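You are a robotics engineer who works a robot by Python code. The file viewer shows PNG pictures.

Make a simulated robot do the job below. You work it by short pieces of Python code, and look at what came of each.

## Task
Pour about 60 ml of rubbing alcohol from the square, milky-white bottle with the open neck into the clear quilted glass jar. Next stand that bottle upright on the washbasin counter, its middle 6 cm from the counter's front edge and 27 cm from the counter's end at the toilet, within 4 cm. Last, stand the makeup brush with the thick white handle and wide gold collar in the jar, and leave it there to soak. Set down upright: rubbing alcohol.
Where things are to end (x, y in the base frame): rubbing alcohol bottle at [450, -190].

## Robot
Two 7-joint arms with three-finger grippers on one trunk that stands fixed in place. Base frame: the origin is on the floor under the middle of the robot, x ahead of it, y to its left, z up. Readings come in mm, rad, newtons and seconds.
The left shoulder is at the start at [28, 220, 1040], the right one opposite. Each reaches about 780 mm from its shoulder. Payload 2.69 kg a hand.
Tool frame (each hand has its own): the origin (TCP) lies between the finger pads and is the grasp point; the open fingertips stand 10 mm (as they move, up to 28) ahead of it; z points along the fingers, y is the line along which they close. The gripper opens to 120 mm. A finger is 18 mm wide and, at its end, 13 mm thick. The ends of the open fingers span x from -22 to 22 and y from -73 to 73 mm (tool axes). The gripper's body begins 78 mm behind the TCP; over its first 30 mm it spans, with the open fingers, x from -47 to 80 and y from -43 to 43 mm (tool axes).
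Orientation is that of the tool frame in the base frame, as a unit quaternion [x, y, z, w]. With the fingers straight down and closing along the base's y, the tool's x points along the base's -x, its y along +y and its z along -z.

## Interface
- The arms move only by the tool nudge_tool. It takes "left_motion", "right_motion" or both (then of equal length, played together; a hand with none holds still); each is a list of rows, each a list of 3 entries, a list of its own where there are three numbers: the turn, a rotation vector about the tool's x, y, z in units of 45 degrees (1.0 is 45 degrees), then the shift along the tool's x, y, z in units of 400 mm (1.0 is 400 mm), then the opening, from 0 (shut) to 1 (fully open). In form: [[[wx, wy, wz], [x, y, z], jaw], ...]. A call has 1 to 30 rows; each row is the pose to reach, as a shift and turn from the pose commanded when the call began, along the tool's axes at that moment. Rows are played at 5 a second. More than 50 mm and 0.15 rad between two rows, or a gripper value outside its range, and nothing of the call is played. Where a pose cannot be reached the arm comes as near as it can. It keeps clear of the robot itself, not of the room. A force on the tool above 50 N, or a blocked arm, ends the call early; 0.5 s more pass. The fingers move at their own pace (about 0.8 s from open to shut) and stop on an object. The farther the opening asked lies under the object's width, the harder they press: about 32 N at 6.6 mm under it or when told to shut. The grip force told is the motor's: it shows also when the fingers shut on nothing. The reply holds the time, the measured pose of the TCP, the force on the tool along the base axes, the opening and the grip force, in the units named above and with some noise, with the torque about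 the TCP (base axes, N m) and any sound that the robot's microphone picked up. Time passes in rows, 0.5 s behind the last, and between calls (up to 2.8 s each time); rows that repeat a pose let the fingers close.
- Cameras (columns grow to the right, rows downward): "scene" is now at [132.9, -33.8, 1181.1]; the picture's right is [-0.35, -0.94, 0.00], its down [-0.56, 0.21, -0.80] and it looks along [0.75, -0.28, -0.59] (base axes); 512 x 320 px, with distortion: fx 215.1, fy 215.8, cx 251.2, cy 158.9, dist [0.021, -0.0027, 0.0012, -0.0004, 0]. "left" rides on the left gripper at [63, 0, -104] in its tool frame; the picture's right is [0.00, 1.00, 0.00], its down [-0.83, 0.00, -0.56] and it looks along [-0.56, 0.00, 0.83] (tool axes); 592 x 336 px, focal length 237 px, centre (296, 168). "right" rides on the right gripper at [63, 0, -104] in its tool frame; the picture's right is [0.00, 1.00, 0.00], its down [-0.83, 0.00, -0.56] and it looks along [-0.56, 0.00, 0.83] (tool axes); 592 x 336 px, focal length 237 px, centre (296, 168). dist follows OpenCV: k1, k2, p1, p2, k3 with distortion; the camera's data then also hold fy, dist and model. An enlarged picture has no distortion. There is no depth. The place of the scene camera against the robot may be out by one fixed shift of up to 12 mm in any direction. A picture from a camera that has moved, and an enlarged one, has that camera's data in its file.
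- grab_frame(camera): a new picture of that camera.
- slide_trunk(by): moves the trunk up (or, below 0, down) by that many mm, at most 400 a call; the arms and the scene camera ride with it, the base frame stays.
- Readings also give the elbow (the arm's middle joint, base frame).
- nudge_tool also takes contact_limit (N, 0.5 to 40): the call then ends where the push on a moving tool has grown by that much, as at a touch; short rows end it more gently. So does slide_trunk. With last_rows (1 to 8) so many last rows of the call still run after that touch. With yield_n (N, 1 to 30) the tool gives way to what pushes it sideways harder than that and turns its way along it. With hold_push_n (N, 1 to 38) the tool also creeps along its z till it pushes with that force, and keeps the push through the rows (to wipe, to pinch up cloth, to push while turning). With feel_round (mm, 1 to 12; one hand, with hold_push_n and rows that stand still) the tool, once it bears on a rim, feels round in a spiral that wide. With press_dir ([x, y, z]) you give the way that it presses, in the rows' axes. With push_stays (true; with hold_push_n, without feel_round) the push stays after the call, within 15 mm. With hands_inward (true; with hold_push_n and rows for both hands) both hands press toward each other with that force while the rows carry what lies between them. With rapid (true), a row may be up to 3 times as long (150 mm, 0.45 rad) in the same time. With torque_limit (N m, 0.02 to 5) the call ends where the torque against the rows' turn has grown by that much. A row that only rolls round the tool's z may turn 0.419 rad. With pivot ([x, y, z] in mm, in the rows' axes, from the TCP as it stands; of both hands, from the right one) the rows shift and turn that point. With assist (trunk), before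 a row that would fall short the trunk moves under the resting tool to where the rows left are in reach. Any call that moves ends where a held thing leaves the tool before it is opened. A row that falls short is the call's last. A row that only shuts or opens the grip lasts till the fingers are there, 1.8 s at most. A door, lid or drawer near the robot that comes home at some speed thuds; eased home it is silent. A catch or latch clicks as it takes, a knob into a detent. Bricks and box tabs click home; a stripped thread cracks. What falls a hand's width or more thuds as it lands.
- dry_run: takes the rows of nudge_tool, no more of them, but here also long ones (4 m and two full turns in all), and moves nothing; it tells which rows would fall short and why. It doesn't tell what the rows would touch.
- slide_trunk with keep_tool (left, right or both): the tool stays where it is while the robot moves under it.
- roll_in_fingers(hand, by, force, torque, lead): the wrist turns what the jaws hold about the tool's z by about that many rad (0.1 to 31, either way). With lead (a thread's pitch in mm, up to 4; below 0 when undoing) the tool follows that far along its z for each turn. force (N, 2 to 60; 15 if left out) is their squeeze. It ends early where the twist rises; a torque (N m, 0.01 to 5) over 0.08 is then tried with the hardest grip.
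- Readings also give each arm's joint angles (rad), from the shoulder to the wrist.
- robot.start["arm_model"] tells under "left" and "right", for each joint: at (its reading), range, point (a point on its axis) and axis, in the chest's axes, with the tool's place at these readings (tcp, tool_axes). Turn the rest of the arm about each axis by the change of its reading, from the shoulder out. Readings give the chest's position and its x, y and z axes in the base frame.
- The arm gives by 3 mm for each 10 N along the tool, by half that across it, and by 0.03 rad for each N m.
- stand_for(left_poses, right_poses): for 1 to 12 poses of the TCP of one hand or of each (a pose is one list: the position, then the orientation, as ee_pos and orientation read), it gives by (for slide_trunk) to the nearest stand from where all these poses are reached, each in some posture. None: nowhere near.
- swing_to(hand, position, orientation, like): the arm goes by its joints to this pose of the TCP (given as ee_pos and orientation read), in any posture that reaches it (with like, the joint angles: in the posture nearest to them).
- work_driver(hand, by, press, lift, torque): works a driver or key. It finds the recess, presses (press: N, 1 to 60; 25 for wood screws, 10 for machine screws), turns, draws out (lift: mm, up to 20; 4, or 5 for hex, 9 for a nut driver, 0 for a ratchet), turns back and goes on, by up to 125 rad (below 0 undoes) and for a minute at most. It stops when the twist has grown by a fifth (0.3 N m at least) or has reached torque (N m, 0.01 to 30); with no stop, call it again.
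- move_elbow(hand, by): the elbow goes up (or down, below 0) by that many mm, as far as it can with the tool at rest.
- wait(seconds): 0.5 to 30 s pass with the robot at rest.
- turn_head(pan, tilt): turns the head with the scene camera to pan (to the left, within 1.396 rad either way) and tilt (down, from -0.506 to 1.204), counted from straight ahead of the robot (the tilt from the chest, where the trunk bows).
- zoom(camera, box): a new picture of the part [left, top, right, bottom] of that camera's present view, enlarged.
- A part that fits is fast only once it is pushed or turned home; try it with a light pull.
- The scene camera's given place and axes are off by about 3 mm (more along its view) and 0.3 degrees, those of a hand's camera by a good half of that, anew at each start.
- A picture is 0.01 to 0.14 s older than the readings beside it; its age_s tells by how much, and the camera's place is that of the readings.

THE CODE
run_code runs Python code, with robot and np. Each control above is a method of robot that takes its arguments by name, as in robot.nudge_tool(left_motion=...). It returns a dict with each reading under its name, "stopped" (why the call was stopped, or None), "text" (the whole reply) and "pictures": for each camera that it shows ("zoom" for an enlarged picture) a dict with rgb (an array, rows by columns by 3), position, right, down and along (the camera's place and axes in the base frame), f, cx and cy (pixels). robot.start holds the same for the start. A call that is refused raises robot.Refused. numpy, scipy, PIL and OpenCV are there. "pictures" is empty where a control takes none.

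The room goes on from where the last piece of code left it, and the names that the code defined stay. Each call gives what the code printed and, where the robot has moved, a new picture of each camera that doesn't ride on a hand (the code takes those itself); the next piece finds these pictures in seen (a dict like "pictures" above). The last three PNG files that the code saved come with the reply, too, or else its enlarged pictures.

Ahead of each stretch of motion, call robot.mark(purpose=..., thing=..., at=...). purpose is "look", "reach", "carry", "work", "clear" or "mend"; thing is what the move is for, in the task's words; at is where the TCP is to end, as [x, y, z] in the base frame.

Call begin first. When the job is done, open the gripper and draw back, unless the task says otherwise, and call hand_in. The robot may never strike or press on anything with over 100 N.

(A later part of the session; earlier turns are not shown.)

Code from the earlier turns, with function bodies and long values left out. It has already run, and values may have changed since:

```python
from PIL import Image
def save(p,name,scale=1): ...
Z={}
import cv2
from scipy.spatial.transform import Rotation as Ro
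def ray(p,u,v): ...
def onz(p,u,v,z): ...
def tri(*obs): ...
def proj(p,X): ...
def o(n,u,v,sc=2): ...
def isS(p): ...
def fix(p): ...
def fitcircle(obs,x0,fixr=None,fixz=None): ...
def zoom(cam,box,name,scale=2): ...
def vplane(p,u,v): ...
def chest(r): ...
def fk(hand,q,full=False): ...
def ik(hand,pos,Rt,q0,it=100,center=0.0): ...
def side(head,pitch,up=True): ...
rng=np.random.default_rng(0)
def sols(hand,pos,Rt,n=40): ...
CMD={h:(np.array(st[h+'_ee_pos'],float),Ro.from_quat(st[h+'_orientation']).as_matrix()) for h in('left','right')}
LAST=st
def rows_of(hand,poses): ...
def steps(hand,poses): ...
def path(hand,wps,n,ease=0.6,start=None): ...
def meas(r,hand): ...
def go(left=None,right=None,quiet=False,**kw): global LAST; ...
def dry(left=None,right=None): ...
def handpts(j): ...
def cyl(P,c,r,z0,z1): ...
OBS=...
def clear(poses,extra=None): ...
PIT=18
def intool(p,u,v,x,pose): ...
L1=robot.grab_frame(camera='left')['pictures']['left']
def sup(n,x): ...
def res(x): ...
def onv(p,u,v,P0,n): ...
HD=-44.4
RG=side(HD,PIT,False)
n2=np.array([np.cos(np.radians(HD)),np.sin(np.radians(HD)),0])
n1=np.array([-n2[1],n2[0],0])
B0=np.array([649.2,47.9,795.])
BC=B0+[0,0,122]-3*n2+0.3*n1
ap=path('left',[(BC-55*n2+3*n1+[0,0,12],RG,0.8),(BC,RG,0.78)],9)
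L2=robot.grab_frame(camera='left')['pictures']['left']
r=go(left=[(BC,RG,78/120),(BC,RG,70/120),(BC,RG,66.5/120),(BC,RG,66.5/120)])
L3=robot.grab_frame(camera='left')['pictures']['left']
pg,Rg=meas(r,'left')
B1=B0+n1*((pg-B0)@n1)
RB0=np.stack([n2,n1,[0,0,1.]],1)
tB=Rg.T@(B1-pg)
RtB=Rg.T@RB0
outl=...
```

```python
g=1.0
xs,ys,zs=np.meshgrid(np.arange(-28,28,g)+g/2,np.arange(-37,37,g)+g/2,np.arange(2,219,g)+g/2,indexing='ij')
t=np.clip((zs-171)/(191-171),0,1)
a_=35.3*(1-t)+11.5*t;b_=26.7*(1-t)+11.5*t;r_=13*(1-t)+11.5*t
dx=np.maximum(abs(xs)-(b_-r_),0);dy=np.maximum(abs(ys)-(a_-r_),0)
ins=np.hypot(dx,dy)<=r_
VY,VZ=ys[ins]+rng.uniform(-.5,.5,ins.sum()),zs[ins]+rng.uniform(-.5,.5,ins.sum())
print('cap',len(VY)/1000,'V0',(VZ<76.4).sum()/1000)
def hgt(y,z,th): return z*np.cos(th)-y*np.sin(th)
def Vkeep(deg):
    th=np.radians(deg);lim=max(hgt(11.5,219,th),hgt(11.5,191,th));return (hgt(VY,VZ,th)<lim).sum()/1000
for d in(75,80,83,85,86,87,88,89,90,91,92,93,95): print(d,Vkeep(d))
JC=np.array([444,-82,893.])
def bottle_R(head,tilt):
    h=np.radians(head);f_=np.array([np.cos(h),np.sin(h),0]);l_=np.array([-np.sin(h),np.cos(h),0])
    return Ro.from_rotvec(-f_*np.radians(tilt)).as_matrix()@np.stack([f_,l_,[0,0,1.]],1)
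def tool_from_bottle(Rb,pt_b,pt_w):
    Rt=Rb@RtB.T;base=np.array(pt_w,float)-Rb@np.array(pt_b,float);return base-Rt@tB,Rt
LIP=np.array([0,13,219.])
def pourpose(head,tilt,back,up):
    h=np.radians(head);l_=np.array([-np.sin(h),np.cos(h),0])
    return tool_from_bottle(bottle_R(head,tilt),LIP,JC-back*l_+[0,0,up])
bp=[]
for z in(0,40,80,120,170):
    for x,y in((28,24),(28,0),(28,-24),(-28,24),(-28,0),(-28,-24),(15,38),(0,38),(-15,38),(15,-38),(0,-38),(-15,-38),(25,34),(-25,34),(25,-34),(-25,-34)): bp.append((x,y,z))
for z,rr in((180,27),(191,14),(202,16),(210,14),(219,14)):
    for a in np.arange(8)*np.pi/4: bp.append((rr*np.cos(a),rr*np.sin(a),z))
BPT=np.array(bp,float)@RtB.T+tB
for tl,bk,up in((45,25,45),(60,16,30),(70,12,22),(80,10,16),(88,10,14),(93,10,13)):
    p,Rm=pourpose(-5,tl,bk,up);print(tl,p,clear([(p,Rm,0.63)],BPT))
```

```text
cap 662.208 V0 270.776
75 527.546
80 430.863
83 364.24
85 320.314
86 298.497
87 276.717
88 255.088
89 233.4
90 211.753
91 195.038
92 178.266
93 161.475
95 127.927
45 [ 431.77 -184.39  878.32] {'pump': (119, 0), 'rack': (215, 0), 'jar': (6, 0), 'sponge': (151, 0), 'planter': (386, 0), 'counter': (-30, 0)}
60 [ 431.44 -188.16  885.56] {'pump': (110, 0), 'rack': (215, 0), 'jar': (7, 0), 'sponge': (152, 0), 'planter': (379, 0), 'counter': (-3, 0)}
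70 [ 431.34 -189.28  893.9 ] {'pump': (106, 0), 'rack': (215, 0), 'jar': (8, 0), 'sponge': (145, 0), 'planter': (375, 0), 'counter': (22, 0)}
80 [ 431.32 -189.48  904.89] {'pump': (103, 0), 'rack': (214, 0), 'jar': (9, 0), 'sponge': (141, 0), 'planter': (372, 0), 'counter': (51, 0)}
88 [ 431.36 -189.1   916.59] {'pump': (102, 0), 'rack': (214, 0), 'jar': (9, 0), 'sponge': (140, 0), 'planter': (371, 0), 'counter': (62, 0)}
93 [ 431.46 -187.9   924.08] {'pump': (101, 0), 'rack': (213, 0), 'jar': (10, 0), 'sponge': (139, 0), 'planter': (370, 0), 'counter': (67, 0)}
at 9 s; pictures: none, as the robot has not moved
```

```python
JG=66.5/120
def bpose(tcp,head,tilt): return (np.array(tcp,float),bottle_R(head,tilt)@RtB.T,JG)
PH=-8
p65=(*pourpose(PH,65,12,34),JG)
wp=[bpose(BC-6*n2+[0,0,70],HD,0),bpose([634,42,1110],HD,0),bpose([560,-65,1128],-36,0),bpose([478,-172,1025],-18,18),p65]
cp=path('left',wp,28,ease=0.8)
OBS['rhand']=lambda P:cyl(P,(315,-253),90,1120,1400)
print(steps('left',cp),clear(cp,BPT))
q=np.array(LAST['left_joint angles'])
for i,(p,Rm,j) in enumerate(cp):
    q,e=ik('left',p,Rm,q);P=fk('left',q,True)[2]
    c=clear([(p,Rm,j)],BPT)
    print(i,p.round(),q,P[3].round(),P[5].round(),{k:v[0] for k,v in c.items() if v[0]<50})
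dry(left=cp+[(*pourpose(PH,80,10,17),JG),(*pourpose(PH,96,10,14),JG)])
```

```text
(np.float64(44.9), 0.11) {'pump': (18, 10), 'rack': (13, 0), 'jar': (7, 27), 'sponge': (3, 3), 'planter': (82, 1), 'counter': (8, 0), 'rhand': (29, 16)}
0 [647.  51. 925.] [ 2.13  0.5   0.94  1.36 -1.75  0.13  0.52] [ 290.  339. 1094.] [497. 198. 993.] {'pump': 36, 'rack': 13, 'sponge': 5, 'counter': 8}
1 [646.  52. 936.] [ 2.17  0.49  0.9   1.37 -1.76  0.14  0.57] [ 288.  338. 1106.] [ 496.  199. 1004.] {'pump': 36, 'rack': 15, 'sponge': 5, 'counter': 20}
2 [645.  53. 952.] [ 2.24  0.48  0.84  1.38 -1.78  0.15  0.65] [ 285.  335. 1122.] [ 495.  200. 1020.] {'pump': 36, 'rack': 16, 'sponge': 4, 'counter': 35}
3 [644.  54. 971.] [ 2.32  0.45  0.77  1.39 -1.81  0.18  0.75] [ 280.  331. 1141.] [ 494.  201. 1039.] {'pump': 36, 'rack': 18, 'sponge': 3}
4 [643.  54. 994.] [ 2.4   0.42  0.69  1.4  -1.85  0.22  0.87] [ 274.  323. 1163.] [ 493.  201. 1062.] {'pump': 41, 'rack': 19, 'sponge': 22}
5 [ 641.   53. 1024.] [ 2.51  0.36  0.59  1.39 -1.89  0.28  1.03] [ 264.  309. 1189.] [ 492.  201. 1092.] {'pump': 44, 'rack': 19}
6 [ 640.   51. 1058.] [ 2.61  0.29  0.49  1.36 -1.94  0.34  1.21] [ 253.  292. 1214.] [ 491.  199. 1126.] {'pump': 46, 'rack': 18}
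7 [ 637.   47. 1090.] [ 2.68  0.23  0.42  1.33 -1.98  0.4   1.36] [ 242.  275. 1233.] [ 489.  196. 1158.] {'pump': 49, 'rack': 17}
8 [ 634.   42. 1110.] [ 2.73  0.19  0.39  1.32 -1.99  0.42  1.43] [ 234.  266. 1244.] [ 485.  189. 1178.] {'pump': 48, 'rack': 16}
9 [ 623.   26. 1117.] [ 2.77  0.18  0.43  1.38 -1.95  0.33  1.41] [ 225.  261. 1253.] [ 470.  170. 1186.] {'pump': 30, 'rack': 14}
10 [ 602.   -6. 1123.] [ 2.81  0.19  0.57  1.49 -1.86  0.14  1.31] [ 217.  262. 1260.] [ 444.  132. 1192.] {'pump': 18, 'rack': 17}
11 [ 576.  -42. 1127.] [ 2.7   0.29  0.91  1.58 -1.99 -0.23  1.3 ] [ 231.  283. 1242.] [ 412.   88. 1195.] {'pump': 23, 'rack': 36}
12 [ 554.  -73. 1127.] [ 2.65  0.27  1.07  1.64 -2.12 -0.46  1.45] [ 240.  274. 1235.] [ 383.   48. 1195.] {'pump': 25}
13 [ 534. -102. 1114.] [ 2.61  0.19  1.15  1.69 -2.23 -0.65  1.64] [ 248.  252. 1230.] [ 356.    9. 1181.] {}
14 [ 514. -131. 1088.] [ 2.56  0.09  1.2   1.72 -2.32 -0.83  1.84] [ 258.  222. 1221.] [ 330.  -30. 1155.] {}
15 [ 496. -156. 1059.] [ 2.5  -0.01  1.23  1.73 -2.39 -0.99  2.02] [ 267.  192. 1206.] [ 307.  -63. 1125.] {'jar': 49, 'rhand': 32}
16 [ 482. -170. 1032.] [ 2.44 -0.08  1.25  1.74 -2.44 -1.1   2.18] [ 274.  170. 1190.] [ 290.  -84. 1097.] {'jar': 49, 'rhand': 29}
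17 [ 471. -175. 1012.] [ 2.38 -0.12  1.25  1.76 -2.5  -1.19  2.33] [ 281.  160. 1175.] [ 277.  -91. 1075.] {'rhand': 34}
18 [ 461. -178.  993.] [ 2.32 -0.14  1.25  1.79 -2.57 -1.26  2.47] [ 287.  154. 1159.] [ 266.  -95. 1053.] {'rhand': 47}
19 [ 453. -180.  976.] [ 2.26 -0.16  1.24  1.81 -2.65 -1.33  2.6 ] [ 293.  149. 1142.] [ 257.  -96. 1032.] {'jar': 46}
20 [ 445. -182.  960.] [ 2.2  -0.17  1.23  1.83 -2.73 -1.38  2.72] [ 298.  145. 1124.] [ 249.  -96. 1012.] {'jar': 37, 'counter': 48}
21 [ 439. -184.  946.] [ 2.13 -0.18  1.21  1.84 -2.8  -1.42  2.82] [ 302.  142. 1107.] [242. -96. 993.] {'jar': 30, 'counter': 38}
22 [ 434. -185.  934.] [ 2.16 -0.22  1.14  1.84 -2.82 -1.43  3.  ] [ 298.  131. 1111.] [237. -95. 975.] {'jar': 20, 'counter': 31}
23 [ 431. -186.  923.] [ 2.07 -0.22  1.16  1.84 -2.86 -1.48  3.  ] [ 303.  133. 1088.] [233. -97. 964.] {'jar': 16, 'counter': 26}
24 [ 429. -186.  914.] [ 2.02 -0.21  1.18  1.83 -2.86 -1.5   3.  ] [ 306.  133. 1073.] [230. -99. 958.] {'jar': 15, 'counter': 22}
25 [ 427. -186.  906.] [ 1.98 -0.21  1.19  1.82 -2.86 -1.51  3.  ] [ 307.  134. 1062.] [ 229. -101.  953.] {'jar': 9, 'counter': 20}
26 [ 426. -186.  901.] [ 1.95 -0.21  1.2   1.81 -2.86 -1.52  3.  ] [ 308.  134. 1054.] [ 228. -102.  949.] {'jar': 9, 'counter': 18}
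27 [ 426. -186.  898.] [ 1.93 -0.21  1.2   1.81 -2.86 -1.52  3.  ] [ 308.  135. 1049.] [ 227. -102.  947.] {'jar': 7, 'counter': 17}
every row is in reach
at 9 s; pictures: scene
```

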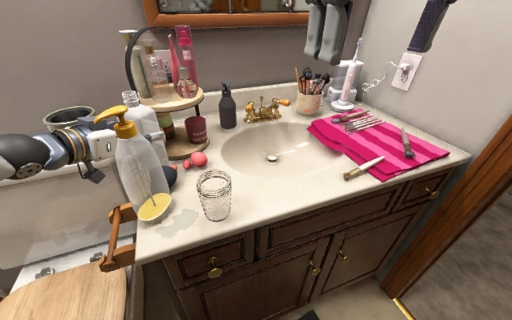

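```python
for ph in(-8,-25,-40,-55):
    p,Rm=pourpose(ph,93,10,14);print('head',ph,p)
    ss=sols('left',p,Rm,50)
    for q in ss:
        if q[5]<0.3 and q[4]<0: print('  ',q,fk('left',q,True)[2][3].round(),fk('left',q,True)[2][5].round())
    print('   other branch', [ (q.round(1).tolist()) for q in ss if not(q[5]<0.3 and q[4]<0)][::6])
```

```text
head -8 [ 425.94 -187.1   925.08]
   other branch [[0.5, -0.3, 2.2, 1.8, 2.3, -0.8, 2.2], [0.4, -0.4, 2.2, 1.8, -0.8, 0.7, -1.0], [1.1, -0.1, 1.7, 1.8, -0.6, 1.3, -0.3], [1.6, -0.1, 1.4, 1.8, 2.8, -1.5, -3.0]]
head -25 [ 396.   -177.22  925.08]
   other branch [[0.6, -0.1, 2.2, 2.0, 2.9, -0.7, 2.0], [0.9, 0.1, 1.9, 2.0, -0.4, 0.9, -0.6], [1.6, 0.1, 1.3, 2.0, 2.7, -1.2, -3.0], [2.1, -0.1, 0.9, 2.0, -0.2, 1.4, 0.8]]
head -40 [ 372.99 -161.55  925.08]
   [ 0.42 -0.14  2.45  2.12 -2.69 -0.79  1.27] [ 87. 162. 760.] [256.  25. 921.]
   [ 0.56  0.01  2.33  2.12 -2.81 -0.7   1.57] [125. 203. 765.] [256.  25. 921.]
   other branch [[0.7, 0.1, 2.2, 2.1, 0.2, 0.7, -1.4], [1.2, 0.3, 1.7, 2.1, 2.8, -0.7, 2.8], [1.3, 0.3, 1.6, 2.1, 2.8, -0.7, 3.0], [1.8, 0.3, 1.1, 2.1, 2.6, -1.0, -2.6], [2.0, 0.1, 1.0, 2.1, 2.6, -1.1, -2.4]]
head -55 [ 354.82 -140.46  925.08]
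   [ 1.06  0.45  1.97  2.12 -2.63 -0.34  2.02] [226. 323. 850.] [290.  70. 921.]
   [ 1.3   0.51  1.71  2.12 -0.13  0.29 -0.32] [258. 338. 902.] [290.  70. 921.]
   other branch [[0.8, 0.3, 2.3, 2.1, 0.9, 0.6, -1.7], [1.4, 0.5, 1.6, 2.1, 2.9, -0.3, 3.0], [1.4, 0.5, 1.6, 2.1, 2.9, -0.3, 3.0], [1.9, 0.4, 1.1, 2.1, -0.9, 0.6, 0.8], [2.5, -0.4, 0.3, 2.1, 2.4, -1.5, -1.5]]
at 9 s; pictures: none, as the robot has not moved
```

```python
def bpose(tcp,head,tilt,lean=0):
    h=np.radians(head);l_=np.array([-np.sin(h),np.cos(h),0])
    return (np.array(tcp,float),Ro.from_rotvec(-l_*np.radians(lean)).as_matrix()@bottle_R(head,tilt)@RtB.T,JG)
PH=-5
p65=(*pourpose(PH,66,14,38),JG)
wp=[bpose(BC-6*n2+2*n1+[0,0,75],HD,0),bpose([624,54,1135],-46,0,6),bpose([560,-45,1165],-46,3,24),bpose([488,-160,1085],-27,16,20),p65]
cp=path('left',wp,30,ease=0.7)
print(steps('left',cp),clear(cp,BPT))
q=np.array(LAST['left_joint angles'])
tail=[(*pourpose(PH,80,10,18),JG),(*pourpose(PH,93,10,15),JG)]
for i,(p,Rm,j) in enumerate(cp+tail):
    q,e=ik('left',p,Rm,q);P=fk('left',q,True)[2]
    c=clear([(p,Rm,j)],BPT)
    print(i,p.round(),q,P[3].round(),P[5].round(),{k:v[0] for k,v in c.items() if v[0]<50})
rr=dry(left=cp[::2]+tail);print(rr.keys())
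Sx=fix(robot.grab_frame(camera='scene')['pictures']['scene'])
im=cv2.resize(Sx['rgb'],None,fx=3,fy=3)
def blob(X,rad,col):
    u,v=proj(Sx,X)[0];d=(X-Sx['position'])@Sx['along']
    if d>30: cv2.circle(im,(int(u*3),int(v*3)),int(3*215*rad/d),col,1)
for t in np.linspace(0,1,8): blob(P[3]*(1-t)+P[5]*t,45,(0,255,0))
for X in handpts(0.63)@Rm.T+p: blob(X,3,(255,0,0))
for X in BPT@Rm.T+p: blob(X,2,(0,0,255))
Image.fromarray(im).save('plan.png')
```

```text
(np.float64(42.6), 0.103) {'pump': (12, 13), 'rack': (9, 11), 'jar': (12, 29), 'sponge': (5, 0), 'planter': (81, 1), 'counter': (10, 0), 'rhand': (37, 18)}
0 [647.  51. 927.] [ 2.14  0.49  0.92  1.36 -1.75  0.13  0.54] [ 290.  338. 1097.] [497. 198. 995.] {'pump': 36, 'rack': 13, 'sponge': 5, 'counter': 10}
1 [647.  53. 940.] [ 2.19  0.48  0.87  1.37 -1.77  0.15  0.61] [ 288.  336. 1110.] [ 497.  199. 1008.] {'pump': 37, 'rack': 14, 'sponge': 5, 'counter': 23}
2 [646.  54. 956.] [ 2.26  0.46  0.81  1.37 -1.8   0.17  0.69] [ 284.  333. 1127.] [ 497.  201. 1024.] {'pump': 38, 'rack': 16, 'sponge': 5, 'counter': 39}
3 [645.  55. 975.] [ 2.33  0.44  0.75  1.38 -1.83  0.2   0.79] [ 279.  328. 1146.] [ 496.  202. 1043.] {'pump': 38, 'rack': 18, 'sponge': 6}
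4 [644.  56. 997.] [ 2.41  0.41  0.67  1.39 -1.86  0.23  0.9 ] [ 273.  320. 1166.] [ 495.  203. 1065.] {'pump': 44, 'rack': 19, 'sponge': 25}
5 [ 642.   56. 1023.] [ 2.5   0.37  0.59  1.38 -1.9   0.28  1.03] [ 264.  310. 1188.] [ 493.  203. 1091.] {'pump': 46, 'rack': 20}
6 [ 639.   56. 1054.] [ 2.59  0.32  0.52  1.37 -1.93  0.33  1.17] [ 253.  299. 1210.] [ 490.  203. 1121.] {'pump': 49, 'rack': 21}
7 [ 636.   55. 1087.] [ 2.67  0.28  0.46  1.36 -1.96  0.38  1.28] [ 242.  290. 1228.] [ 486.  204. 1151.] {'rack': 22}
8 [ 630.   55. 1116.] [ 2.72  0.28  0.44  1.35 -1.97  0.41  1.33] [ 232.  289. 1239.] [ 481.  206. 1173.] {'rack': 21}
9 [ 624.   54. 1135.] [ 2.74  0.33  0.5   1.38 -1.95  0.39  1.27] [ 227.  301. 1239.] [ 474.  209. 1181.] {'rack': 19}
10 [ 611.   40. 1147.] [ 2.69  0.43  0.67  1.46 -1.84  0.29  1.04] [ 229.  326. 1226.] [ 462.  201. 1175.] {'pump': 42, 'rack': 12}
11 [ 592.    9. 1158.] [ 2.58  0.51  0.91  1.57 -1.23  0.19  0.3 ] [ 238.  344. 1202.] [ 444.  172. 1163.] {'pump': 27, 'rack': 9}
12 [ 571.  -27. 1164.] [ 2.7   0.36  0.74  1.67 -0.84  0.46  0.1 ] [ 231.  306. 1234.] [ 423.  136. 1149.] {'pump': 25, 'rack': 26}
13 [ 553.  -57. 1164.] [ 2.74  0.25  0.7   1.75 -0.61  0.64 -0.01] [ 227.  274. 1248.] [ 401.  101. 1136.] {'pump': 12}
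14 [ 535.  -88. 1152.] [ 2.78  0.12  0.7   1.81 -0.37  0.78 -0.1 ] [ 222.  237. 1258.] [ 376.   62. 1121.] {'pump': 22}
15 [ 517. -119. 1132.] [ 2.8  -0.02  0.72  1.85 -0.14  0.88 -0.15] [ 217.  196. 1263.] [ 348.   20. 1105.] {}
16 [ 501. -145. 1109.] [ 2.81 -0.14  0.77  1.86  0.08  0.96 -0.19] [ 211.  160. 1261.] [ 323.  -16. 1089.] {}
17 [ 489. -159. 1087.] [ 2.81 -0.22  0.81  1.86  0.24  1.01 -0.2 ] [ 207.  136. 1256.] [ 303.  -42. 1076.] {'rhand': 44}
18 [ 479. -166. 1067.] [ 2.79 -0.27  0.85  1.86  0.35  1.06 -0.18] [ 209.  123. 1249.] [ 287.  -57. 1064.] {'rhand': 37}
19 [ 470. -171. 1048.] [ 2.75 -0.3   0.89  1.86  0.42  1.12 -0.14] [ 214.  114. 1239.] [ 275.  -69. 1050.] {'rhand': 39}
20 [ 462. -176. 1029.] [ 2.69 -0.33  0.92  1.86  0.45  1.19 -0.09] [ 221.  106. 1228.] [ 264.  -79. 1035.] {'rhand': 48}
21 [ 454. -180. 1011.] [ 2.64 -0.35  0.94  1.85  0.47  1.25 -0.02] [ 230.   99. 1214.] [ 255.  -87. 1020.] {}
22 [ 448. -183.  993.] [ 2.57 -0.37  0.95  1.84  0.47  1.3   0.05] [ 238.   94. 1200.] [ 247.  -93. 1004.] {}
23 [ 443. -185.  975.] [ 2.51 -0.39  0.96  1.83  0.46  1.35  0.13] [ 245.   89. 1185.] [241. -97. 989.] {'jar': 47}
24 [ 439. -187.  959.] [ 2.43 -0.39  0.97  1.82  0.43  1.4   0.17] [ 256.   89. 1167.] [ 237. -101.  976.] {'jar': 39}
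25 [ 436. -188.  944.] [ 2.38 -0.4   0.97  1.81  0.42  1.43  0.24] [ 262.   86. 1154.] [ 233. -104.  963.] {'jar': 27, 'counter': 49}
26 [ 434. -189.  931.] [ 2.31 -0.4   0.97  1.79  0.39  1.46  0.28] [ 268.   86. 1139.] [ 231. -106.  952.] {'jar': 22, 'counter': 41}
27 [ 433. -189.  920.] [ 2.26 -0.4   0.97  1.78  0.37  1.48  0.31] [ 273.   86. 1127.] [ 229. -107.  943.] {'jar': 19, 'counter': 34}
28 [ 432. -190.  910.] [ 2.23 -0.4   0.97  1.77  0.36  1.49  0.34] [ 276.   86. 1118.] [ 228. -108.  936.] {'jar': 13, 'counter': 28}
29 [ 431. -190.  903.] [ 2.2  -0.4   0.96  1.76  0.35  1.49  0.36] [ 278.   86. 1111.] [ 228. -109.  931.] {'jar': 12, 'counter': 24}
30 [ 431. -189.  907.] [ 2.12 -0.37  0.96  1.76  0.22  1.55  0.56] [ 286.   93. 1093.] [ 228. -104.  918.] {'jar': 10}
31 [ 431. -188.  926.] [ 2.09 -0.33  1.    1.78  0.12  1.61  0.72] [ 293.  104. 1086.] [ 229. -102.  922.] {'jar': 12}
every row is in reach
dict_keys(['stopped', 'text', 'every row is in reach', 'pictures'])
at 9 s; pictures: scene, plan.png
```

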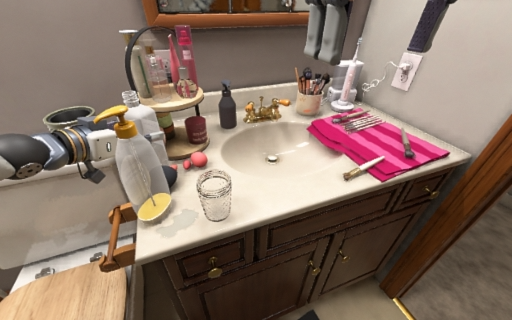

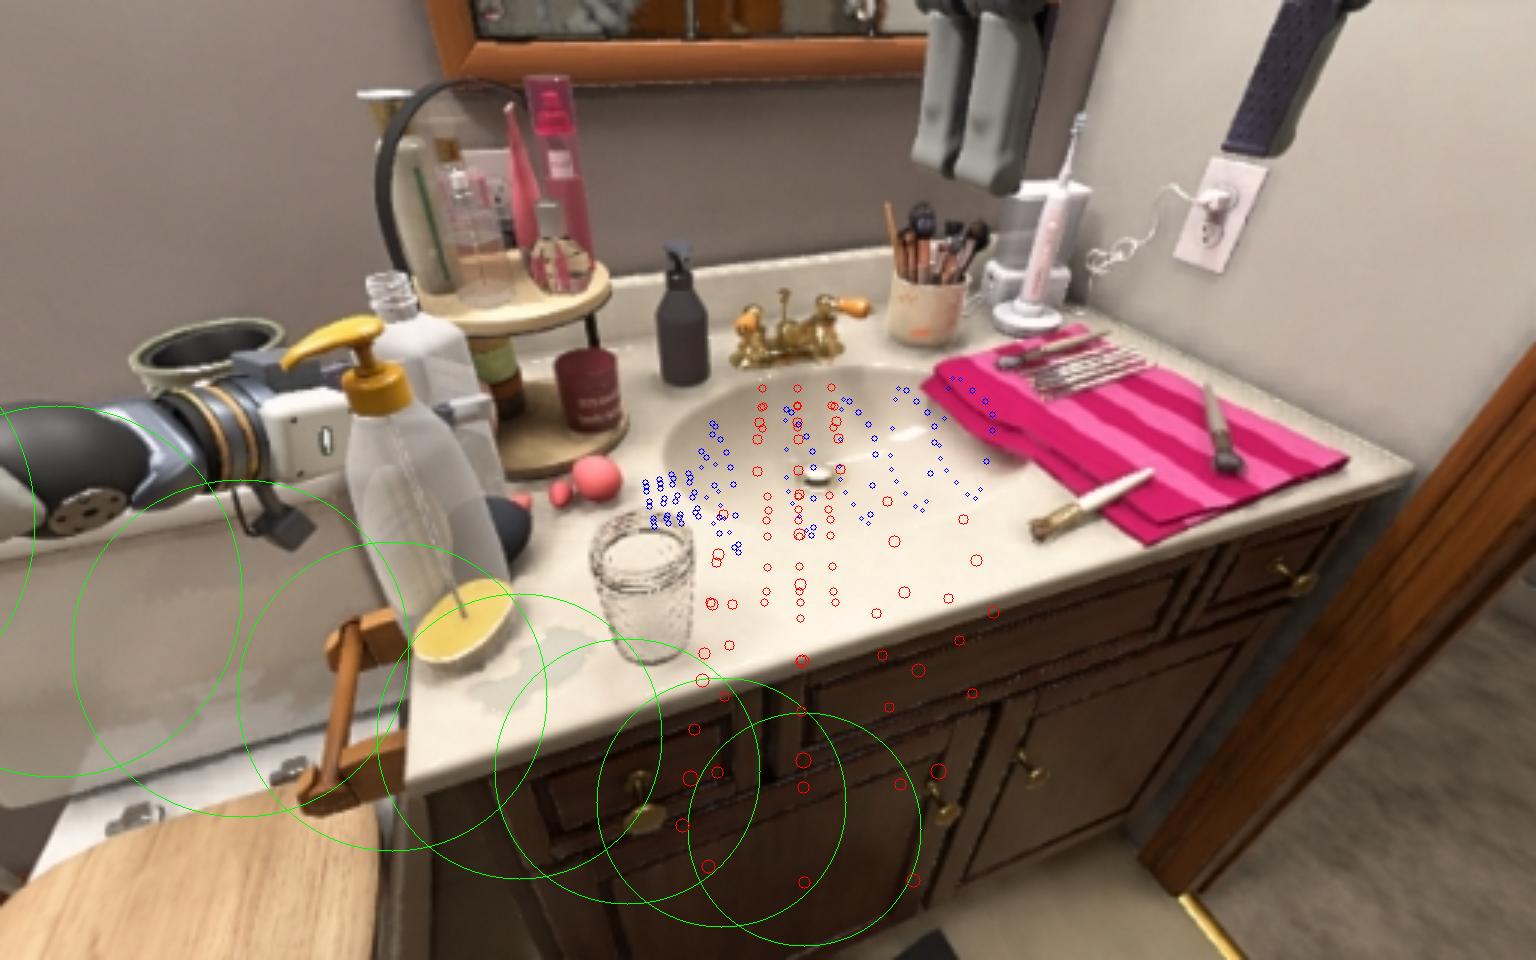

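```python
p55=(*pourpose(PH,58,18,62),JG)
wp=[bpose(BC-6*n2+3*n1+[0,0,75],HD,0),bpose([618,58,1145],-46,0,4),bpose([550,-45,1190],-46,3,21),bpose([484,-160,1105],-27,14,19),p55]
cp=path('left',wp,30,ease=0.7)
print(steps('left',cp),clear(cp,BPT))
q=np.array(LAST['left_joint angles'])
for i,(p,Rm,j) in enumerate(cp):
    q,e=ik('left',p,Rm,q)
    if 8<i<18 or i==29: print(i,p.round(),q)
rr=dry(left=cp)
c=clear(cp,BPT)
if 'every row is in reach' in rr['text'] and c['pump'][0]>=22 and c['rack'][0]>=12 and steps('left',cp)[0]<50:
    robot.mark(purpose='carry',thing='rubbing alcohol bottle',at=p55[0].tolist())
    r=go(left=cp)
    L4=robot.grab_frame(camera='left')['pictures']['left'];save(L4,'l_4.png',2)
    R4=robot.grab_frame(camera='right')['pictures']['right'];save(R4,'r_4.png',2)
    zoom('scene',[170,120,362,240],'b1')
```

```text
(np.float64(41.7), 0.099) {'pump': (36, 0), 'rack': (13, 0), 'jar': (17, 29), 'sponge': (5, 0), 'planter': (81, 0), 'counter': (10, 0), 'rhand': (27, 20)}
9 [ 621.   58. 1138.] [ 2.79  0.26  0.4   1.36 -2.    0.45  1.41]
10 [ 611.   53. 1155.] [ 2.8   0.32  0.47  1.41 -1.96  0.41  1.32]
11 [ 594.   30. 1171.] [ 2.77  0.41  0.66  1.5  -1.83  0.28  1.1 ]
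12 [ 574.   -4. 1183.] [ 2.73  0.44  0.8   1.61 -1.18  0.22  0.41]
13 [ 554.  -38. 1190.] [ 2.85  0.28  0.66  1.69 -0.81  0.45  0.24]
14 [ 538.  -67. 1186.] [ 2.91  0.14  0.61  1.77 -0.55  0.61  0.14]
15 [ 521.  -98. 1170.] [ 2.9   0.06  0.69  1.82 -0.25  0.7  -0.07]
16 [ 506. -127. 1148.] [ 2.94 -0.1   0.7   1.85 -0.02  0.8  -0.1 ]
17 [ 493. -150. 1123.] [ 2.95 -0.22  0.74  1.85  0.19  0.86 -0.11]
29 [ 431. -189.  914.] [ 2.27 -0.4   1.    1.77  0.44  1.46  0.21]
every row is in reach
left t 15.3 pos [ 430.6 -187.1  914.2] err [-0.78  1.7  -0.21] rot err deg [ 0.26 -0.27 -0.23] F [-0.3, 0.2, -2.7] T [0.12, 0.0, -0.01] w 75.2 30.7 q [2.087, -0.297, 1.114, 1.78, 0.295, 1.541, 0.012] elbow [297.5, 111.8, 1090.0]
["left joints allow a turn about the tool's z of: [0.349, -3.491]"]
at 15 s; pictures: scene, l_4.png, r_4.png, b1.png
```

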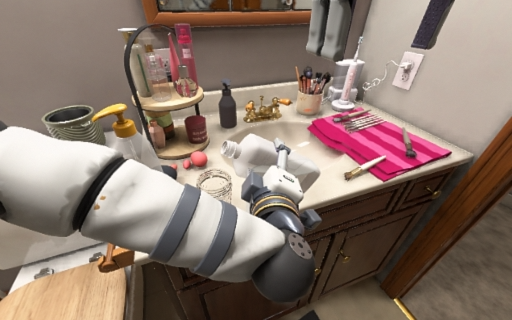

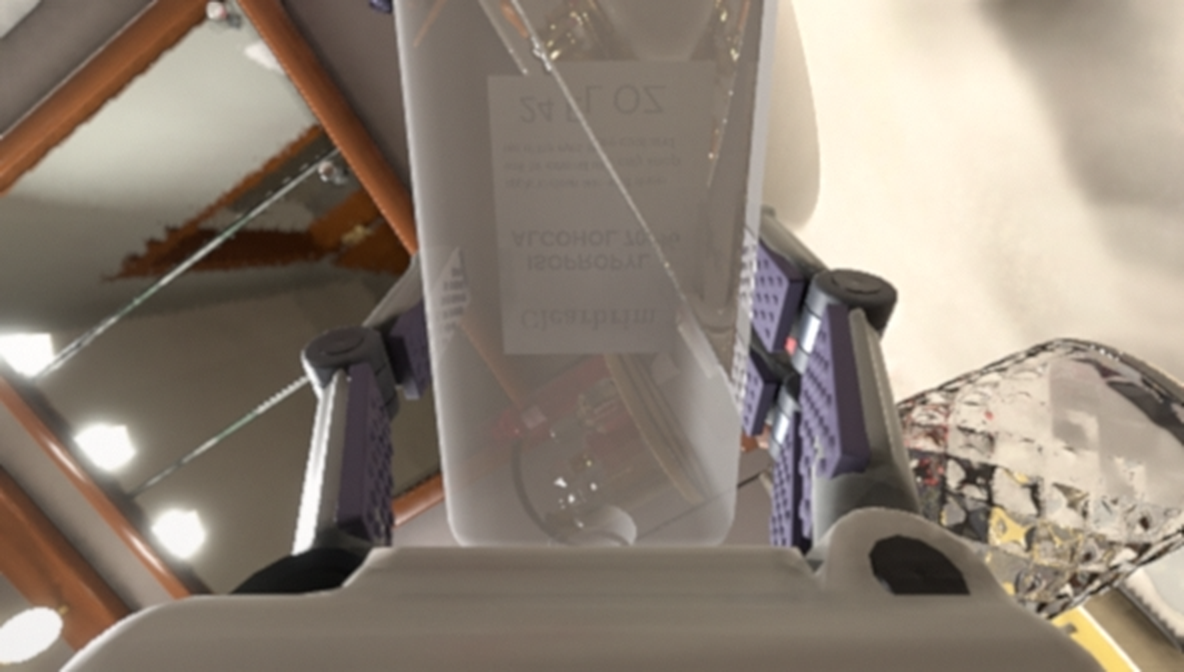

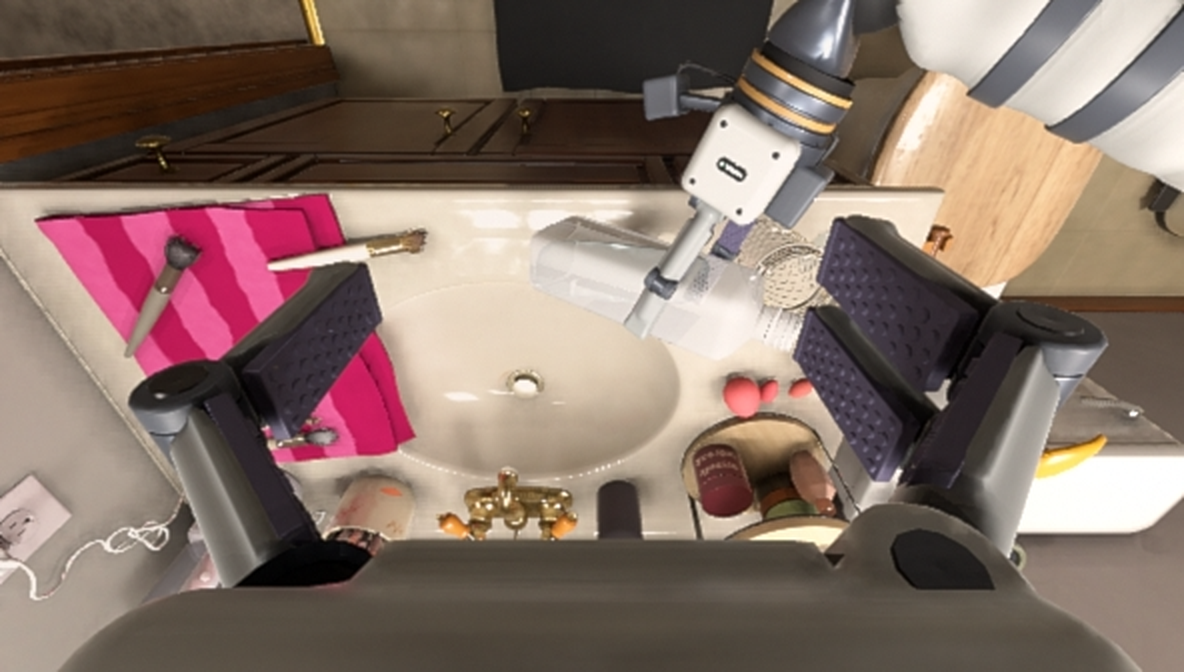

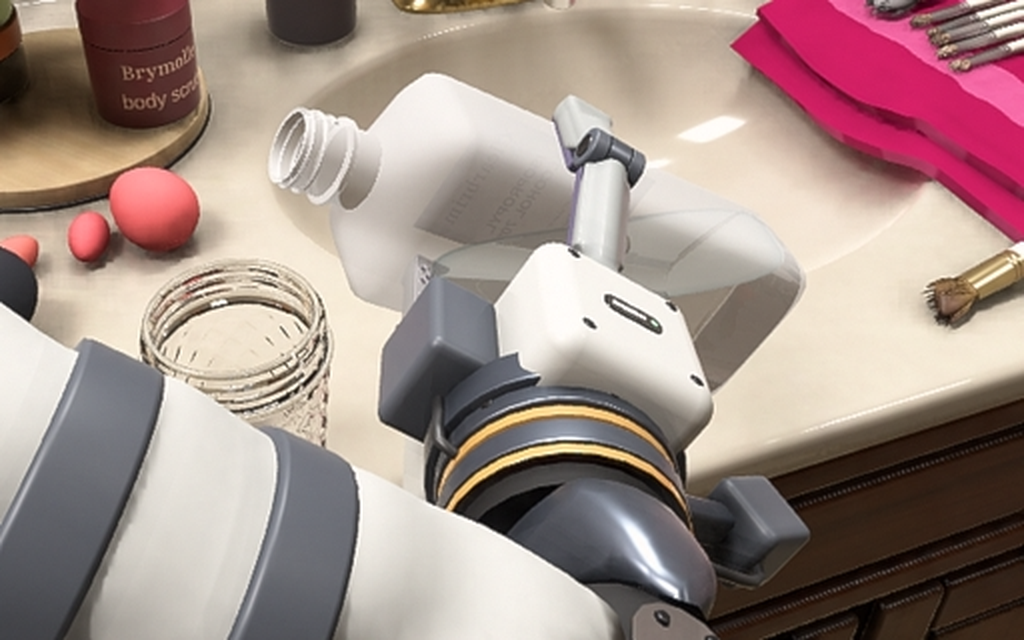

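```python
FIN=np.array([450,-190,795.])
def placepose(head,dz): return (*tool_from_bottle(bottle_R(head,0),[0,0,0],FIN+[0,0,dz]),JG)
for hd in(-5,-15,-30):
    dry(left=path('left',[placepose(hd,30)],10))
q0=np.array(LAST['left_joint angles']);p,Rm=CMD['left']
def swivel(hand,p,Rm,q,dirn,n=40):
    out=[];q=q.copy()
    for k in range(n):
        pp,Rc,P,A=fk(hand,q,True);J=np.vstack([np.cross(A,pp-P).T/200,A.T]);nv=np.linalg.svd(J)[2][-1]
        dz=fk(hand,q+0.01*nv,True)[2][3][2]-P[3][2]
        q,e=ik(hand,p,Rm,q+0.1*nv*np.sign(dz)*dirn);out.append(q)
    return out
for q in swivel('left',p,Rm,q0,-1,24)[::2]: print(q,fk('left',q,True)[2][3].round())
print(LAST['chest position'],LAST['trunk travel left (down, up)'])
```

```text
every row is in reach
every row is in reach
every row is in reach
[ 2.03 -0.28  1.15  1.77  0.25  1.55 -0.04] [ 300.  116. 1074.]
[ 1.92 -0.23  1.22  1.77  0.16  1.58 -0.16] [ 305.  127. 1048.]
[ 1.82 -0.2   1.29  1.77  0.08  1.59 -0.28] [ 308.  136. 1020.]
[ 1.71 -0.18  1.37  1.77 -0.01  1.59 -0.39] [306. 143. 992.]
[ 1.6  -0.16  1.45  1.77 -0.1   1.59 -0.51] [301. 147. 964.]
[ 1.49 -0.15  1.53  1.77 -0.19  1.57 -0.62] [292. 149. 936.]
[ 1.38 -0.15  1.61  1.77 -0.28  1.54 -0.74] [280. 149. 910.]
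[ 1.27 -0.16  1.69  1.77 -0.36  1.5  -0.85] [265. 147. 885.]
[ 1.16 -0.18  1.77  1.77 -0.44  1.46 -0.96] [247. 142. 862.]
[ 1.05 -0.2   1.85  1.77 -0.52  1.4  -1.07] [226. 135. 842.]
[ 0.93 -0.24  1.93  1.77 -0.59  1.34 -1.18] [203. 126. 825.]
[ 0.82 -0.28  2.01  1.77 -0.65  1.27 -1.28] [178. 114. 812.]
[9.5, -0.5, 1044.6] [-403.0, 34.0]
at 15 s; pictures: scene
```

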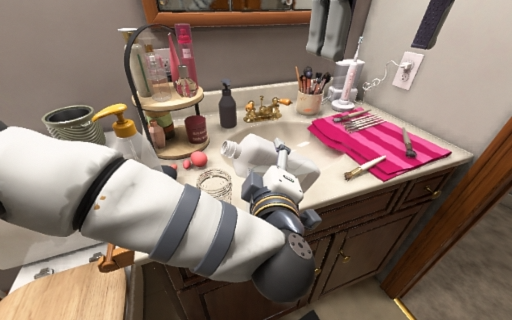

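```python
robot.mark(purpose='look',thing='glass jar',at=CMD['left'][0].tolist())
r=robot.move_elbow(hand='left',by=-140);LAST=r;print(r['text'])
zoom('scene',[170,125,330,225],'b2')
zoom('left',[170,0,592,336],'b3')
```

```text
time: 16.6
left_ee_pos: [432.0, -187.7, 913.5]
left_orientation: [-0.254, 0.719, -0.415, 0.497]
left_ft_force: [-1.8, 0.6, -2.4]
left_ft_torque: [0.14, -0.03, -0.01]
left_gripper_width: 75.2
left_grasp_force: 31.0
left_joint angles: [1.543, -0.148, 1.491, 1.775, -0.15, 1.58, -0.569]
left_elbow: [295.8, 148.0, 949.3]
right_ee_pos: [319.2, -252.9, 1139.0]
right_orientation: [0.0, 1.0, 0.0, 0.0]
right_ft_force: [-0.2, -0.5, 0.7]
right_ft_torque: [0.0, -0.01, 0.01]
right_gripper_width: 119.9
right_grasp_force: 0.0
right_joint angles: [2.957, 0.796, 1.182, 1.588, -0.81, -1.986, 0.808]
right_elbow: [138.9, -411.4, 1233.0]
trunk travel left (down, up): [-403.0, 34.0]
chest position: [9.7, 1.0, 1045.4]
chest axes: [[0.9587, 0.0, -0.2845], [0.0, 1.0, 0.0], [0.2845, 0.0, 0.9587]]
head pan, tilt: [-0.356, 0.637]
at 17 s; pictures: scene, b2.png, b3.png
```

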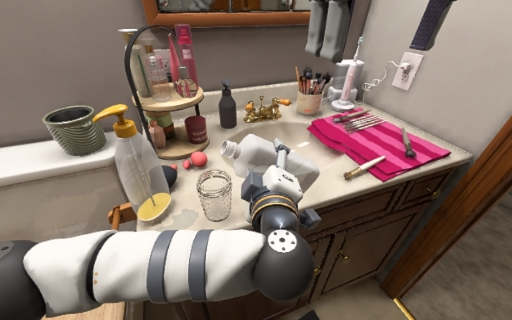

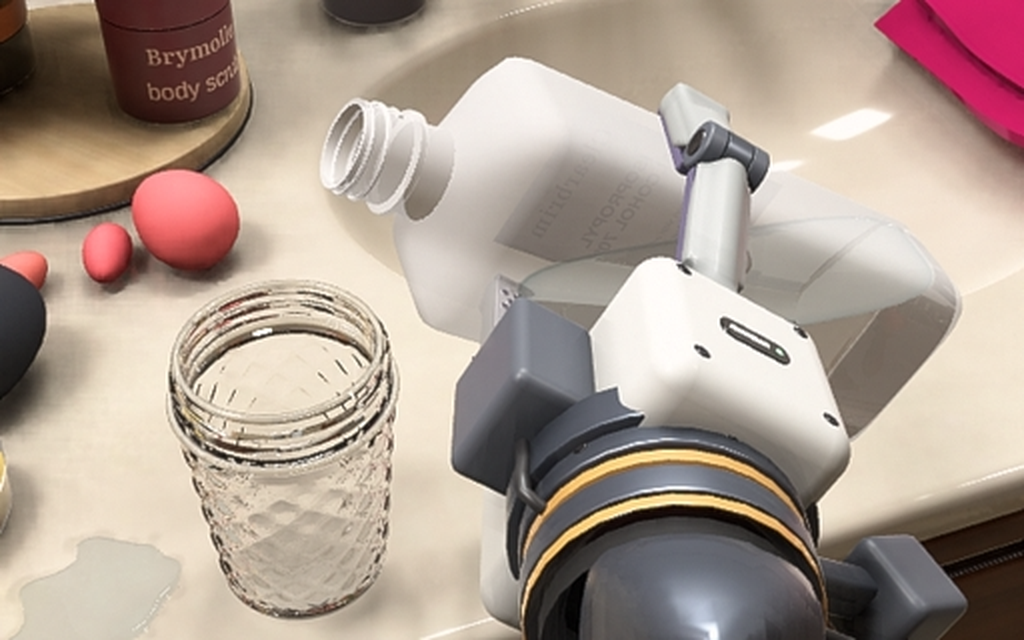

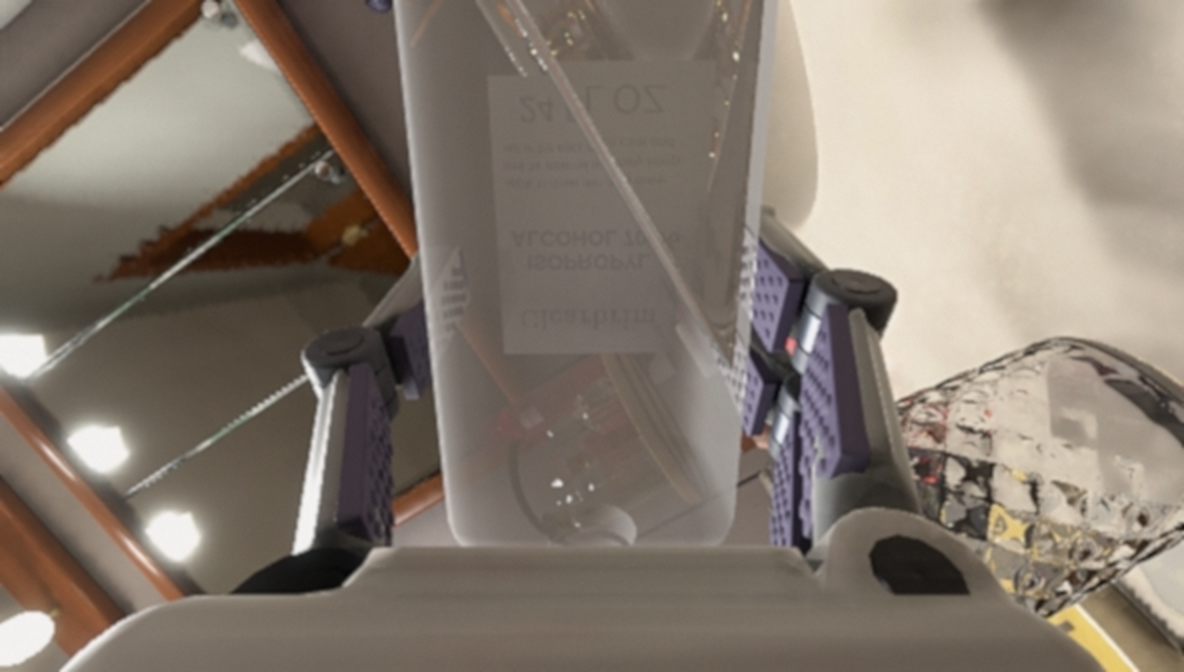

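```python
def bottle_world(r):
    p,Rm=meas(r,'left');return p+Rm@tB,Rm@RtB
def circ(c,r,e1=(1,0,0),e2=(0,1,0),n=40):
    a=np.linspace(0,2*np.pi,n);return np.array(c)+r*np.outer(np.cos(a),e1)+r*np.outer(np.sin(a),e2)
def overlay(p,curves,name,sc=2):
    im=cv2.resize(p['rgb'],None,fx=sc,fy=sc,interpolation=cv2.INTER_CUBIC)
    for C,col in curves:
        uv=(proj(p,C)+0.5)*sc-0.5;cv2.polylines(im,[np.round(uv*4).astype(np.int32)],False,col,1,cv2.LINE_AA,2)
    Image.fromarray(im).save(name)
def curves(r):
    b,Rb=bottle_world(r)
    return [(circ(b+Rb@[0,0,219],13,Rb[:,0],Rb[:,1]),(255,0,0)),(circ(b+Rb@[0,0,191],13,Rb[:,0],Rb[:,1]),(255,0,0)),(circ(JC,32),(0,160,0)),(circ([444,-82,798],27),(0,160,0))]
overlay(Z['b2'],curves(r),'o1.png')
zoom('right',[350,95,450,190],'b4');overlay(Z['b4'],curves(r),'o2.png')
w=robot.wait(seconds=3);print(w['left_ft_force'],w['left_ft_torque'],w['time']);print([l for l in w['text'].split('\n') if 'mean' in l]);W0=w
```

```text
[-0.2, -0.3, -1.9] [0.16, -0.03, -0.01] 19.6
['left_mean force: [-0.16, 0.02, -2.46]', 'right_mean force: [-0.02, -0.02, 0.01]']
at 20 s; pictures: scene, o1.png, b4.png, o2.png
```

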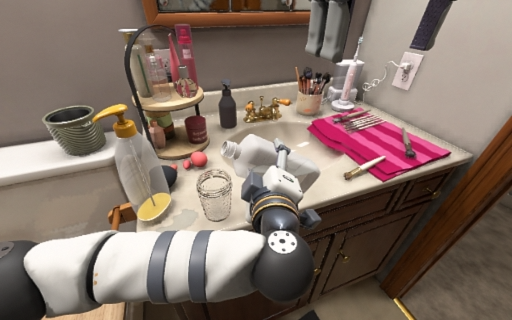

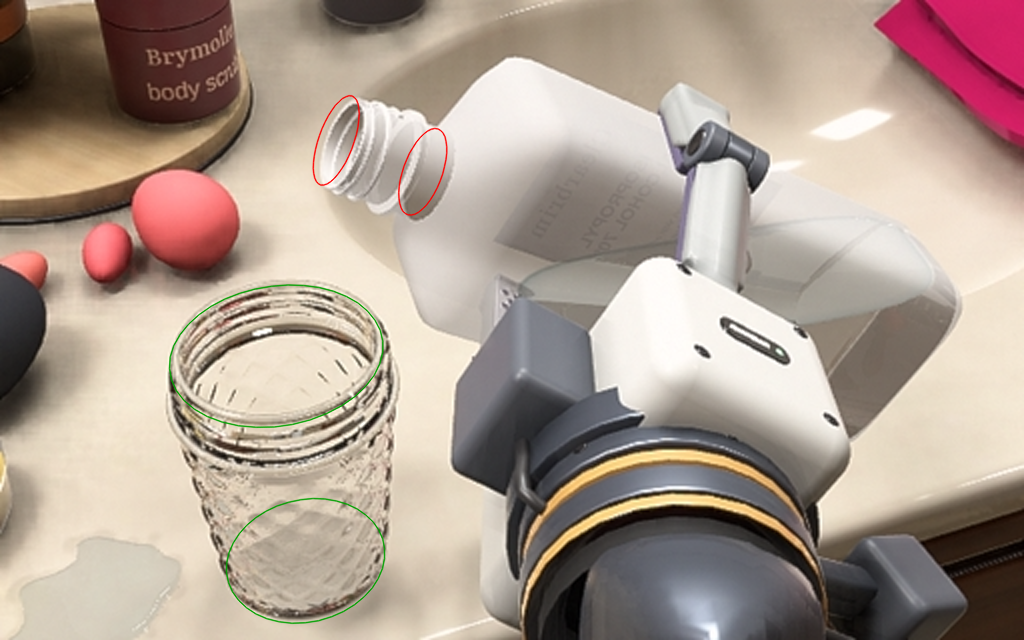

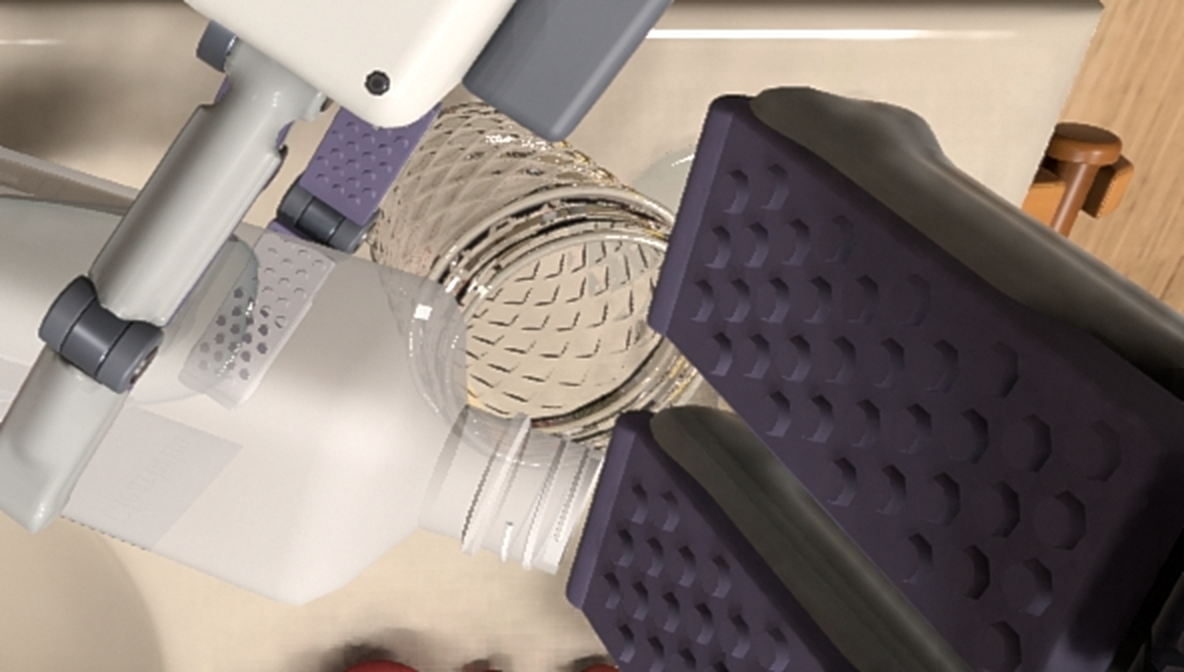

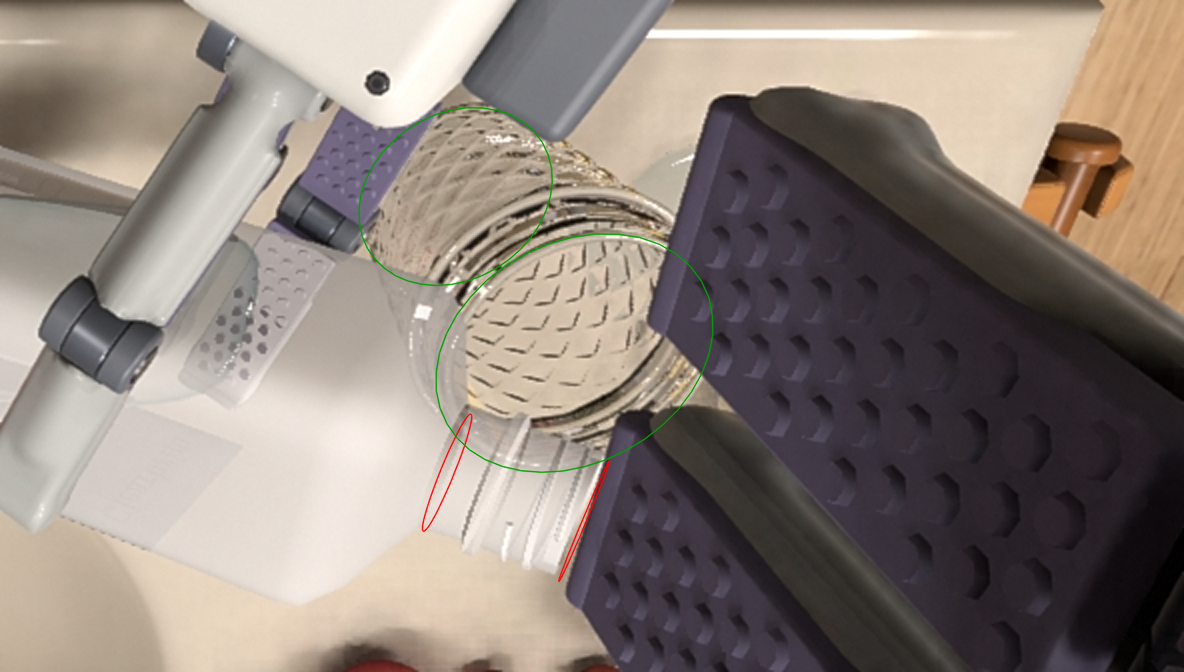

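```python
def pp_(tl):
    bk=np.interp(tl,[45,58,70,80,88],[30,18,11,8,8]);up=np.interp(tl,[45,58,70,80,88,93],[90,62,34,20,15,14])
    return (*pourpose(PH,tl,bk,up),JG)
def tilt_of(r):
    b,Rb=bottle_world(r);return np.degrees(np.arccos(Rb[2,2]))
def lip_of(r):
    b,Rb=bottle_world(r);return b+Rb@LIP-JC
u=np.arange(1,13)/12;tl=58+(82-58)*(0.3*u+0.7*np.sin(u*np.pi/2))
tp=[pp_(t) for t in tl];print(tl,steps('left',tp),clear(tp,BPT))
robot.mark(purpose='work',thing='rubbing alcohol bottle',at=pp_(90)[0].tolist())
r=go(left=tp);print('tilt',tilt_of(r),'lip',lip_of(r))
zoom('scene',[180,135,324,225],'c1');overlay(Z['c1'],curves(r),'o1.png')
L5=robot.grab_frame(camera='left')['pictures']['left'];save(L5,'l_5.png',2)
zoom('right',[310,95,440,190],'c2')
```

```text
[60.79 63.55 66.23 68.8  71.23 73.48 75.53 77.35 78.92 80.23 81.26 82.  ] (np.float64(2.1), 0.049) {'pump': (101, 9), 'rack': (214, 11), 'jar': (8, 8), 'sponge': (141, 11), 'planter': (370, 9), 'counter': (25, 0), 'rhand': (141, 0)}
left t 22.1 pos [ 431.7 -187.6  909.5] err [ 0.21 -0.03 -1.57] rot err deg [ 0.31 -0.   -0.07] F [-0.3, -0.1, -2.2] T [0.07, 0.0, 0.02] w 75.2 30.7 q [1.401, -0.101, 1.504, 1.777, -0.4, 1.482, -0.216] elbow [286.8, 162.0, 914.8]
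["left joints allow a turn about the tool's z of: [2.443, -1.745]"]
tilt 81.6923810988935 lip [-0.37 -8.02 17.71]
at 23 s; pictures: scene, o1.png, l_5.png, c2.png
```

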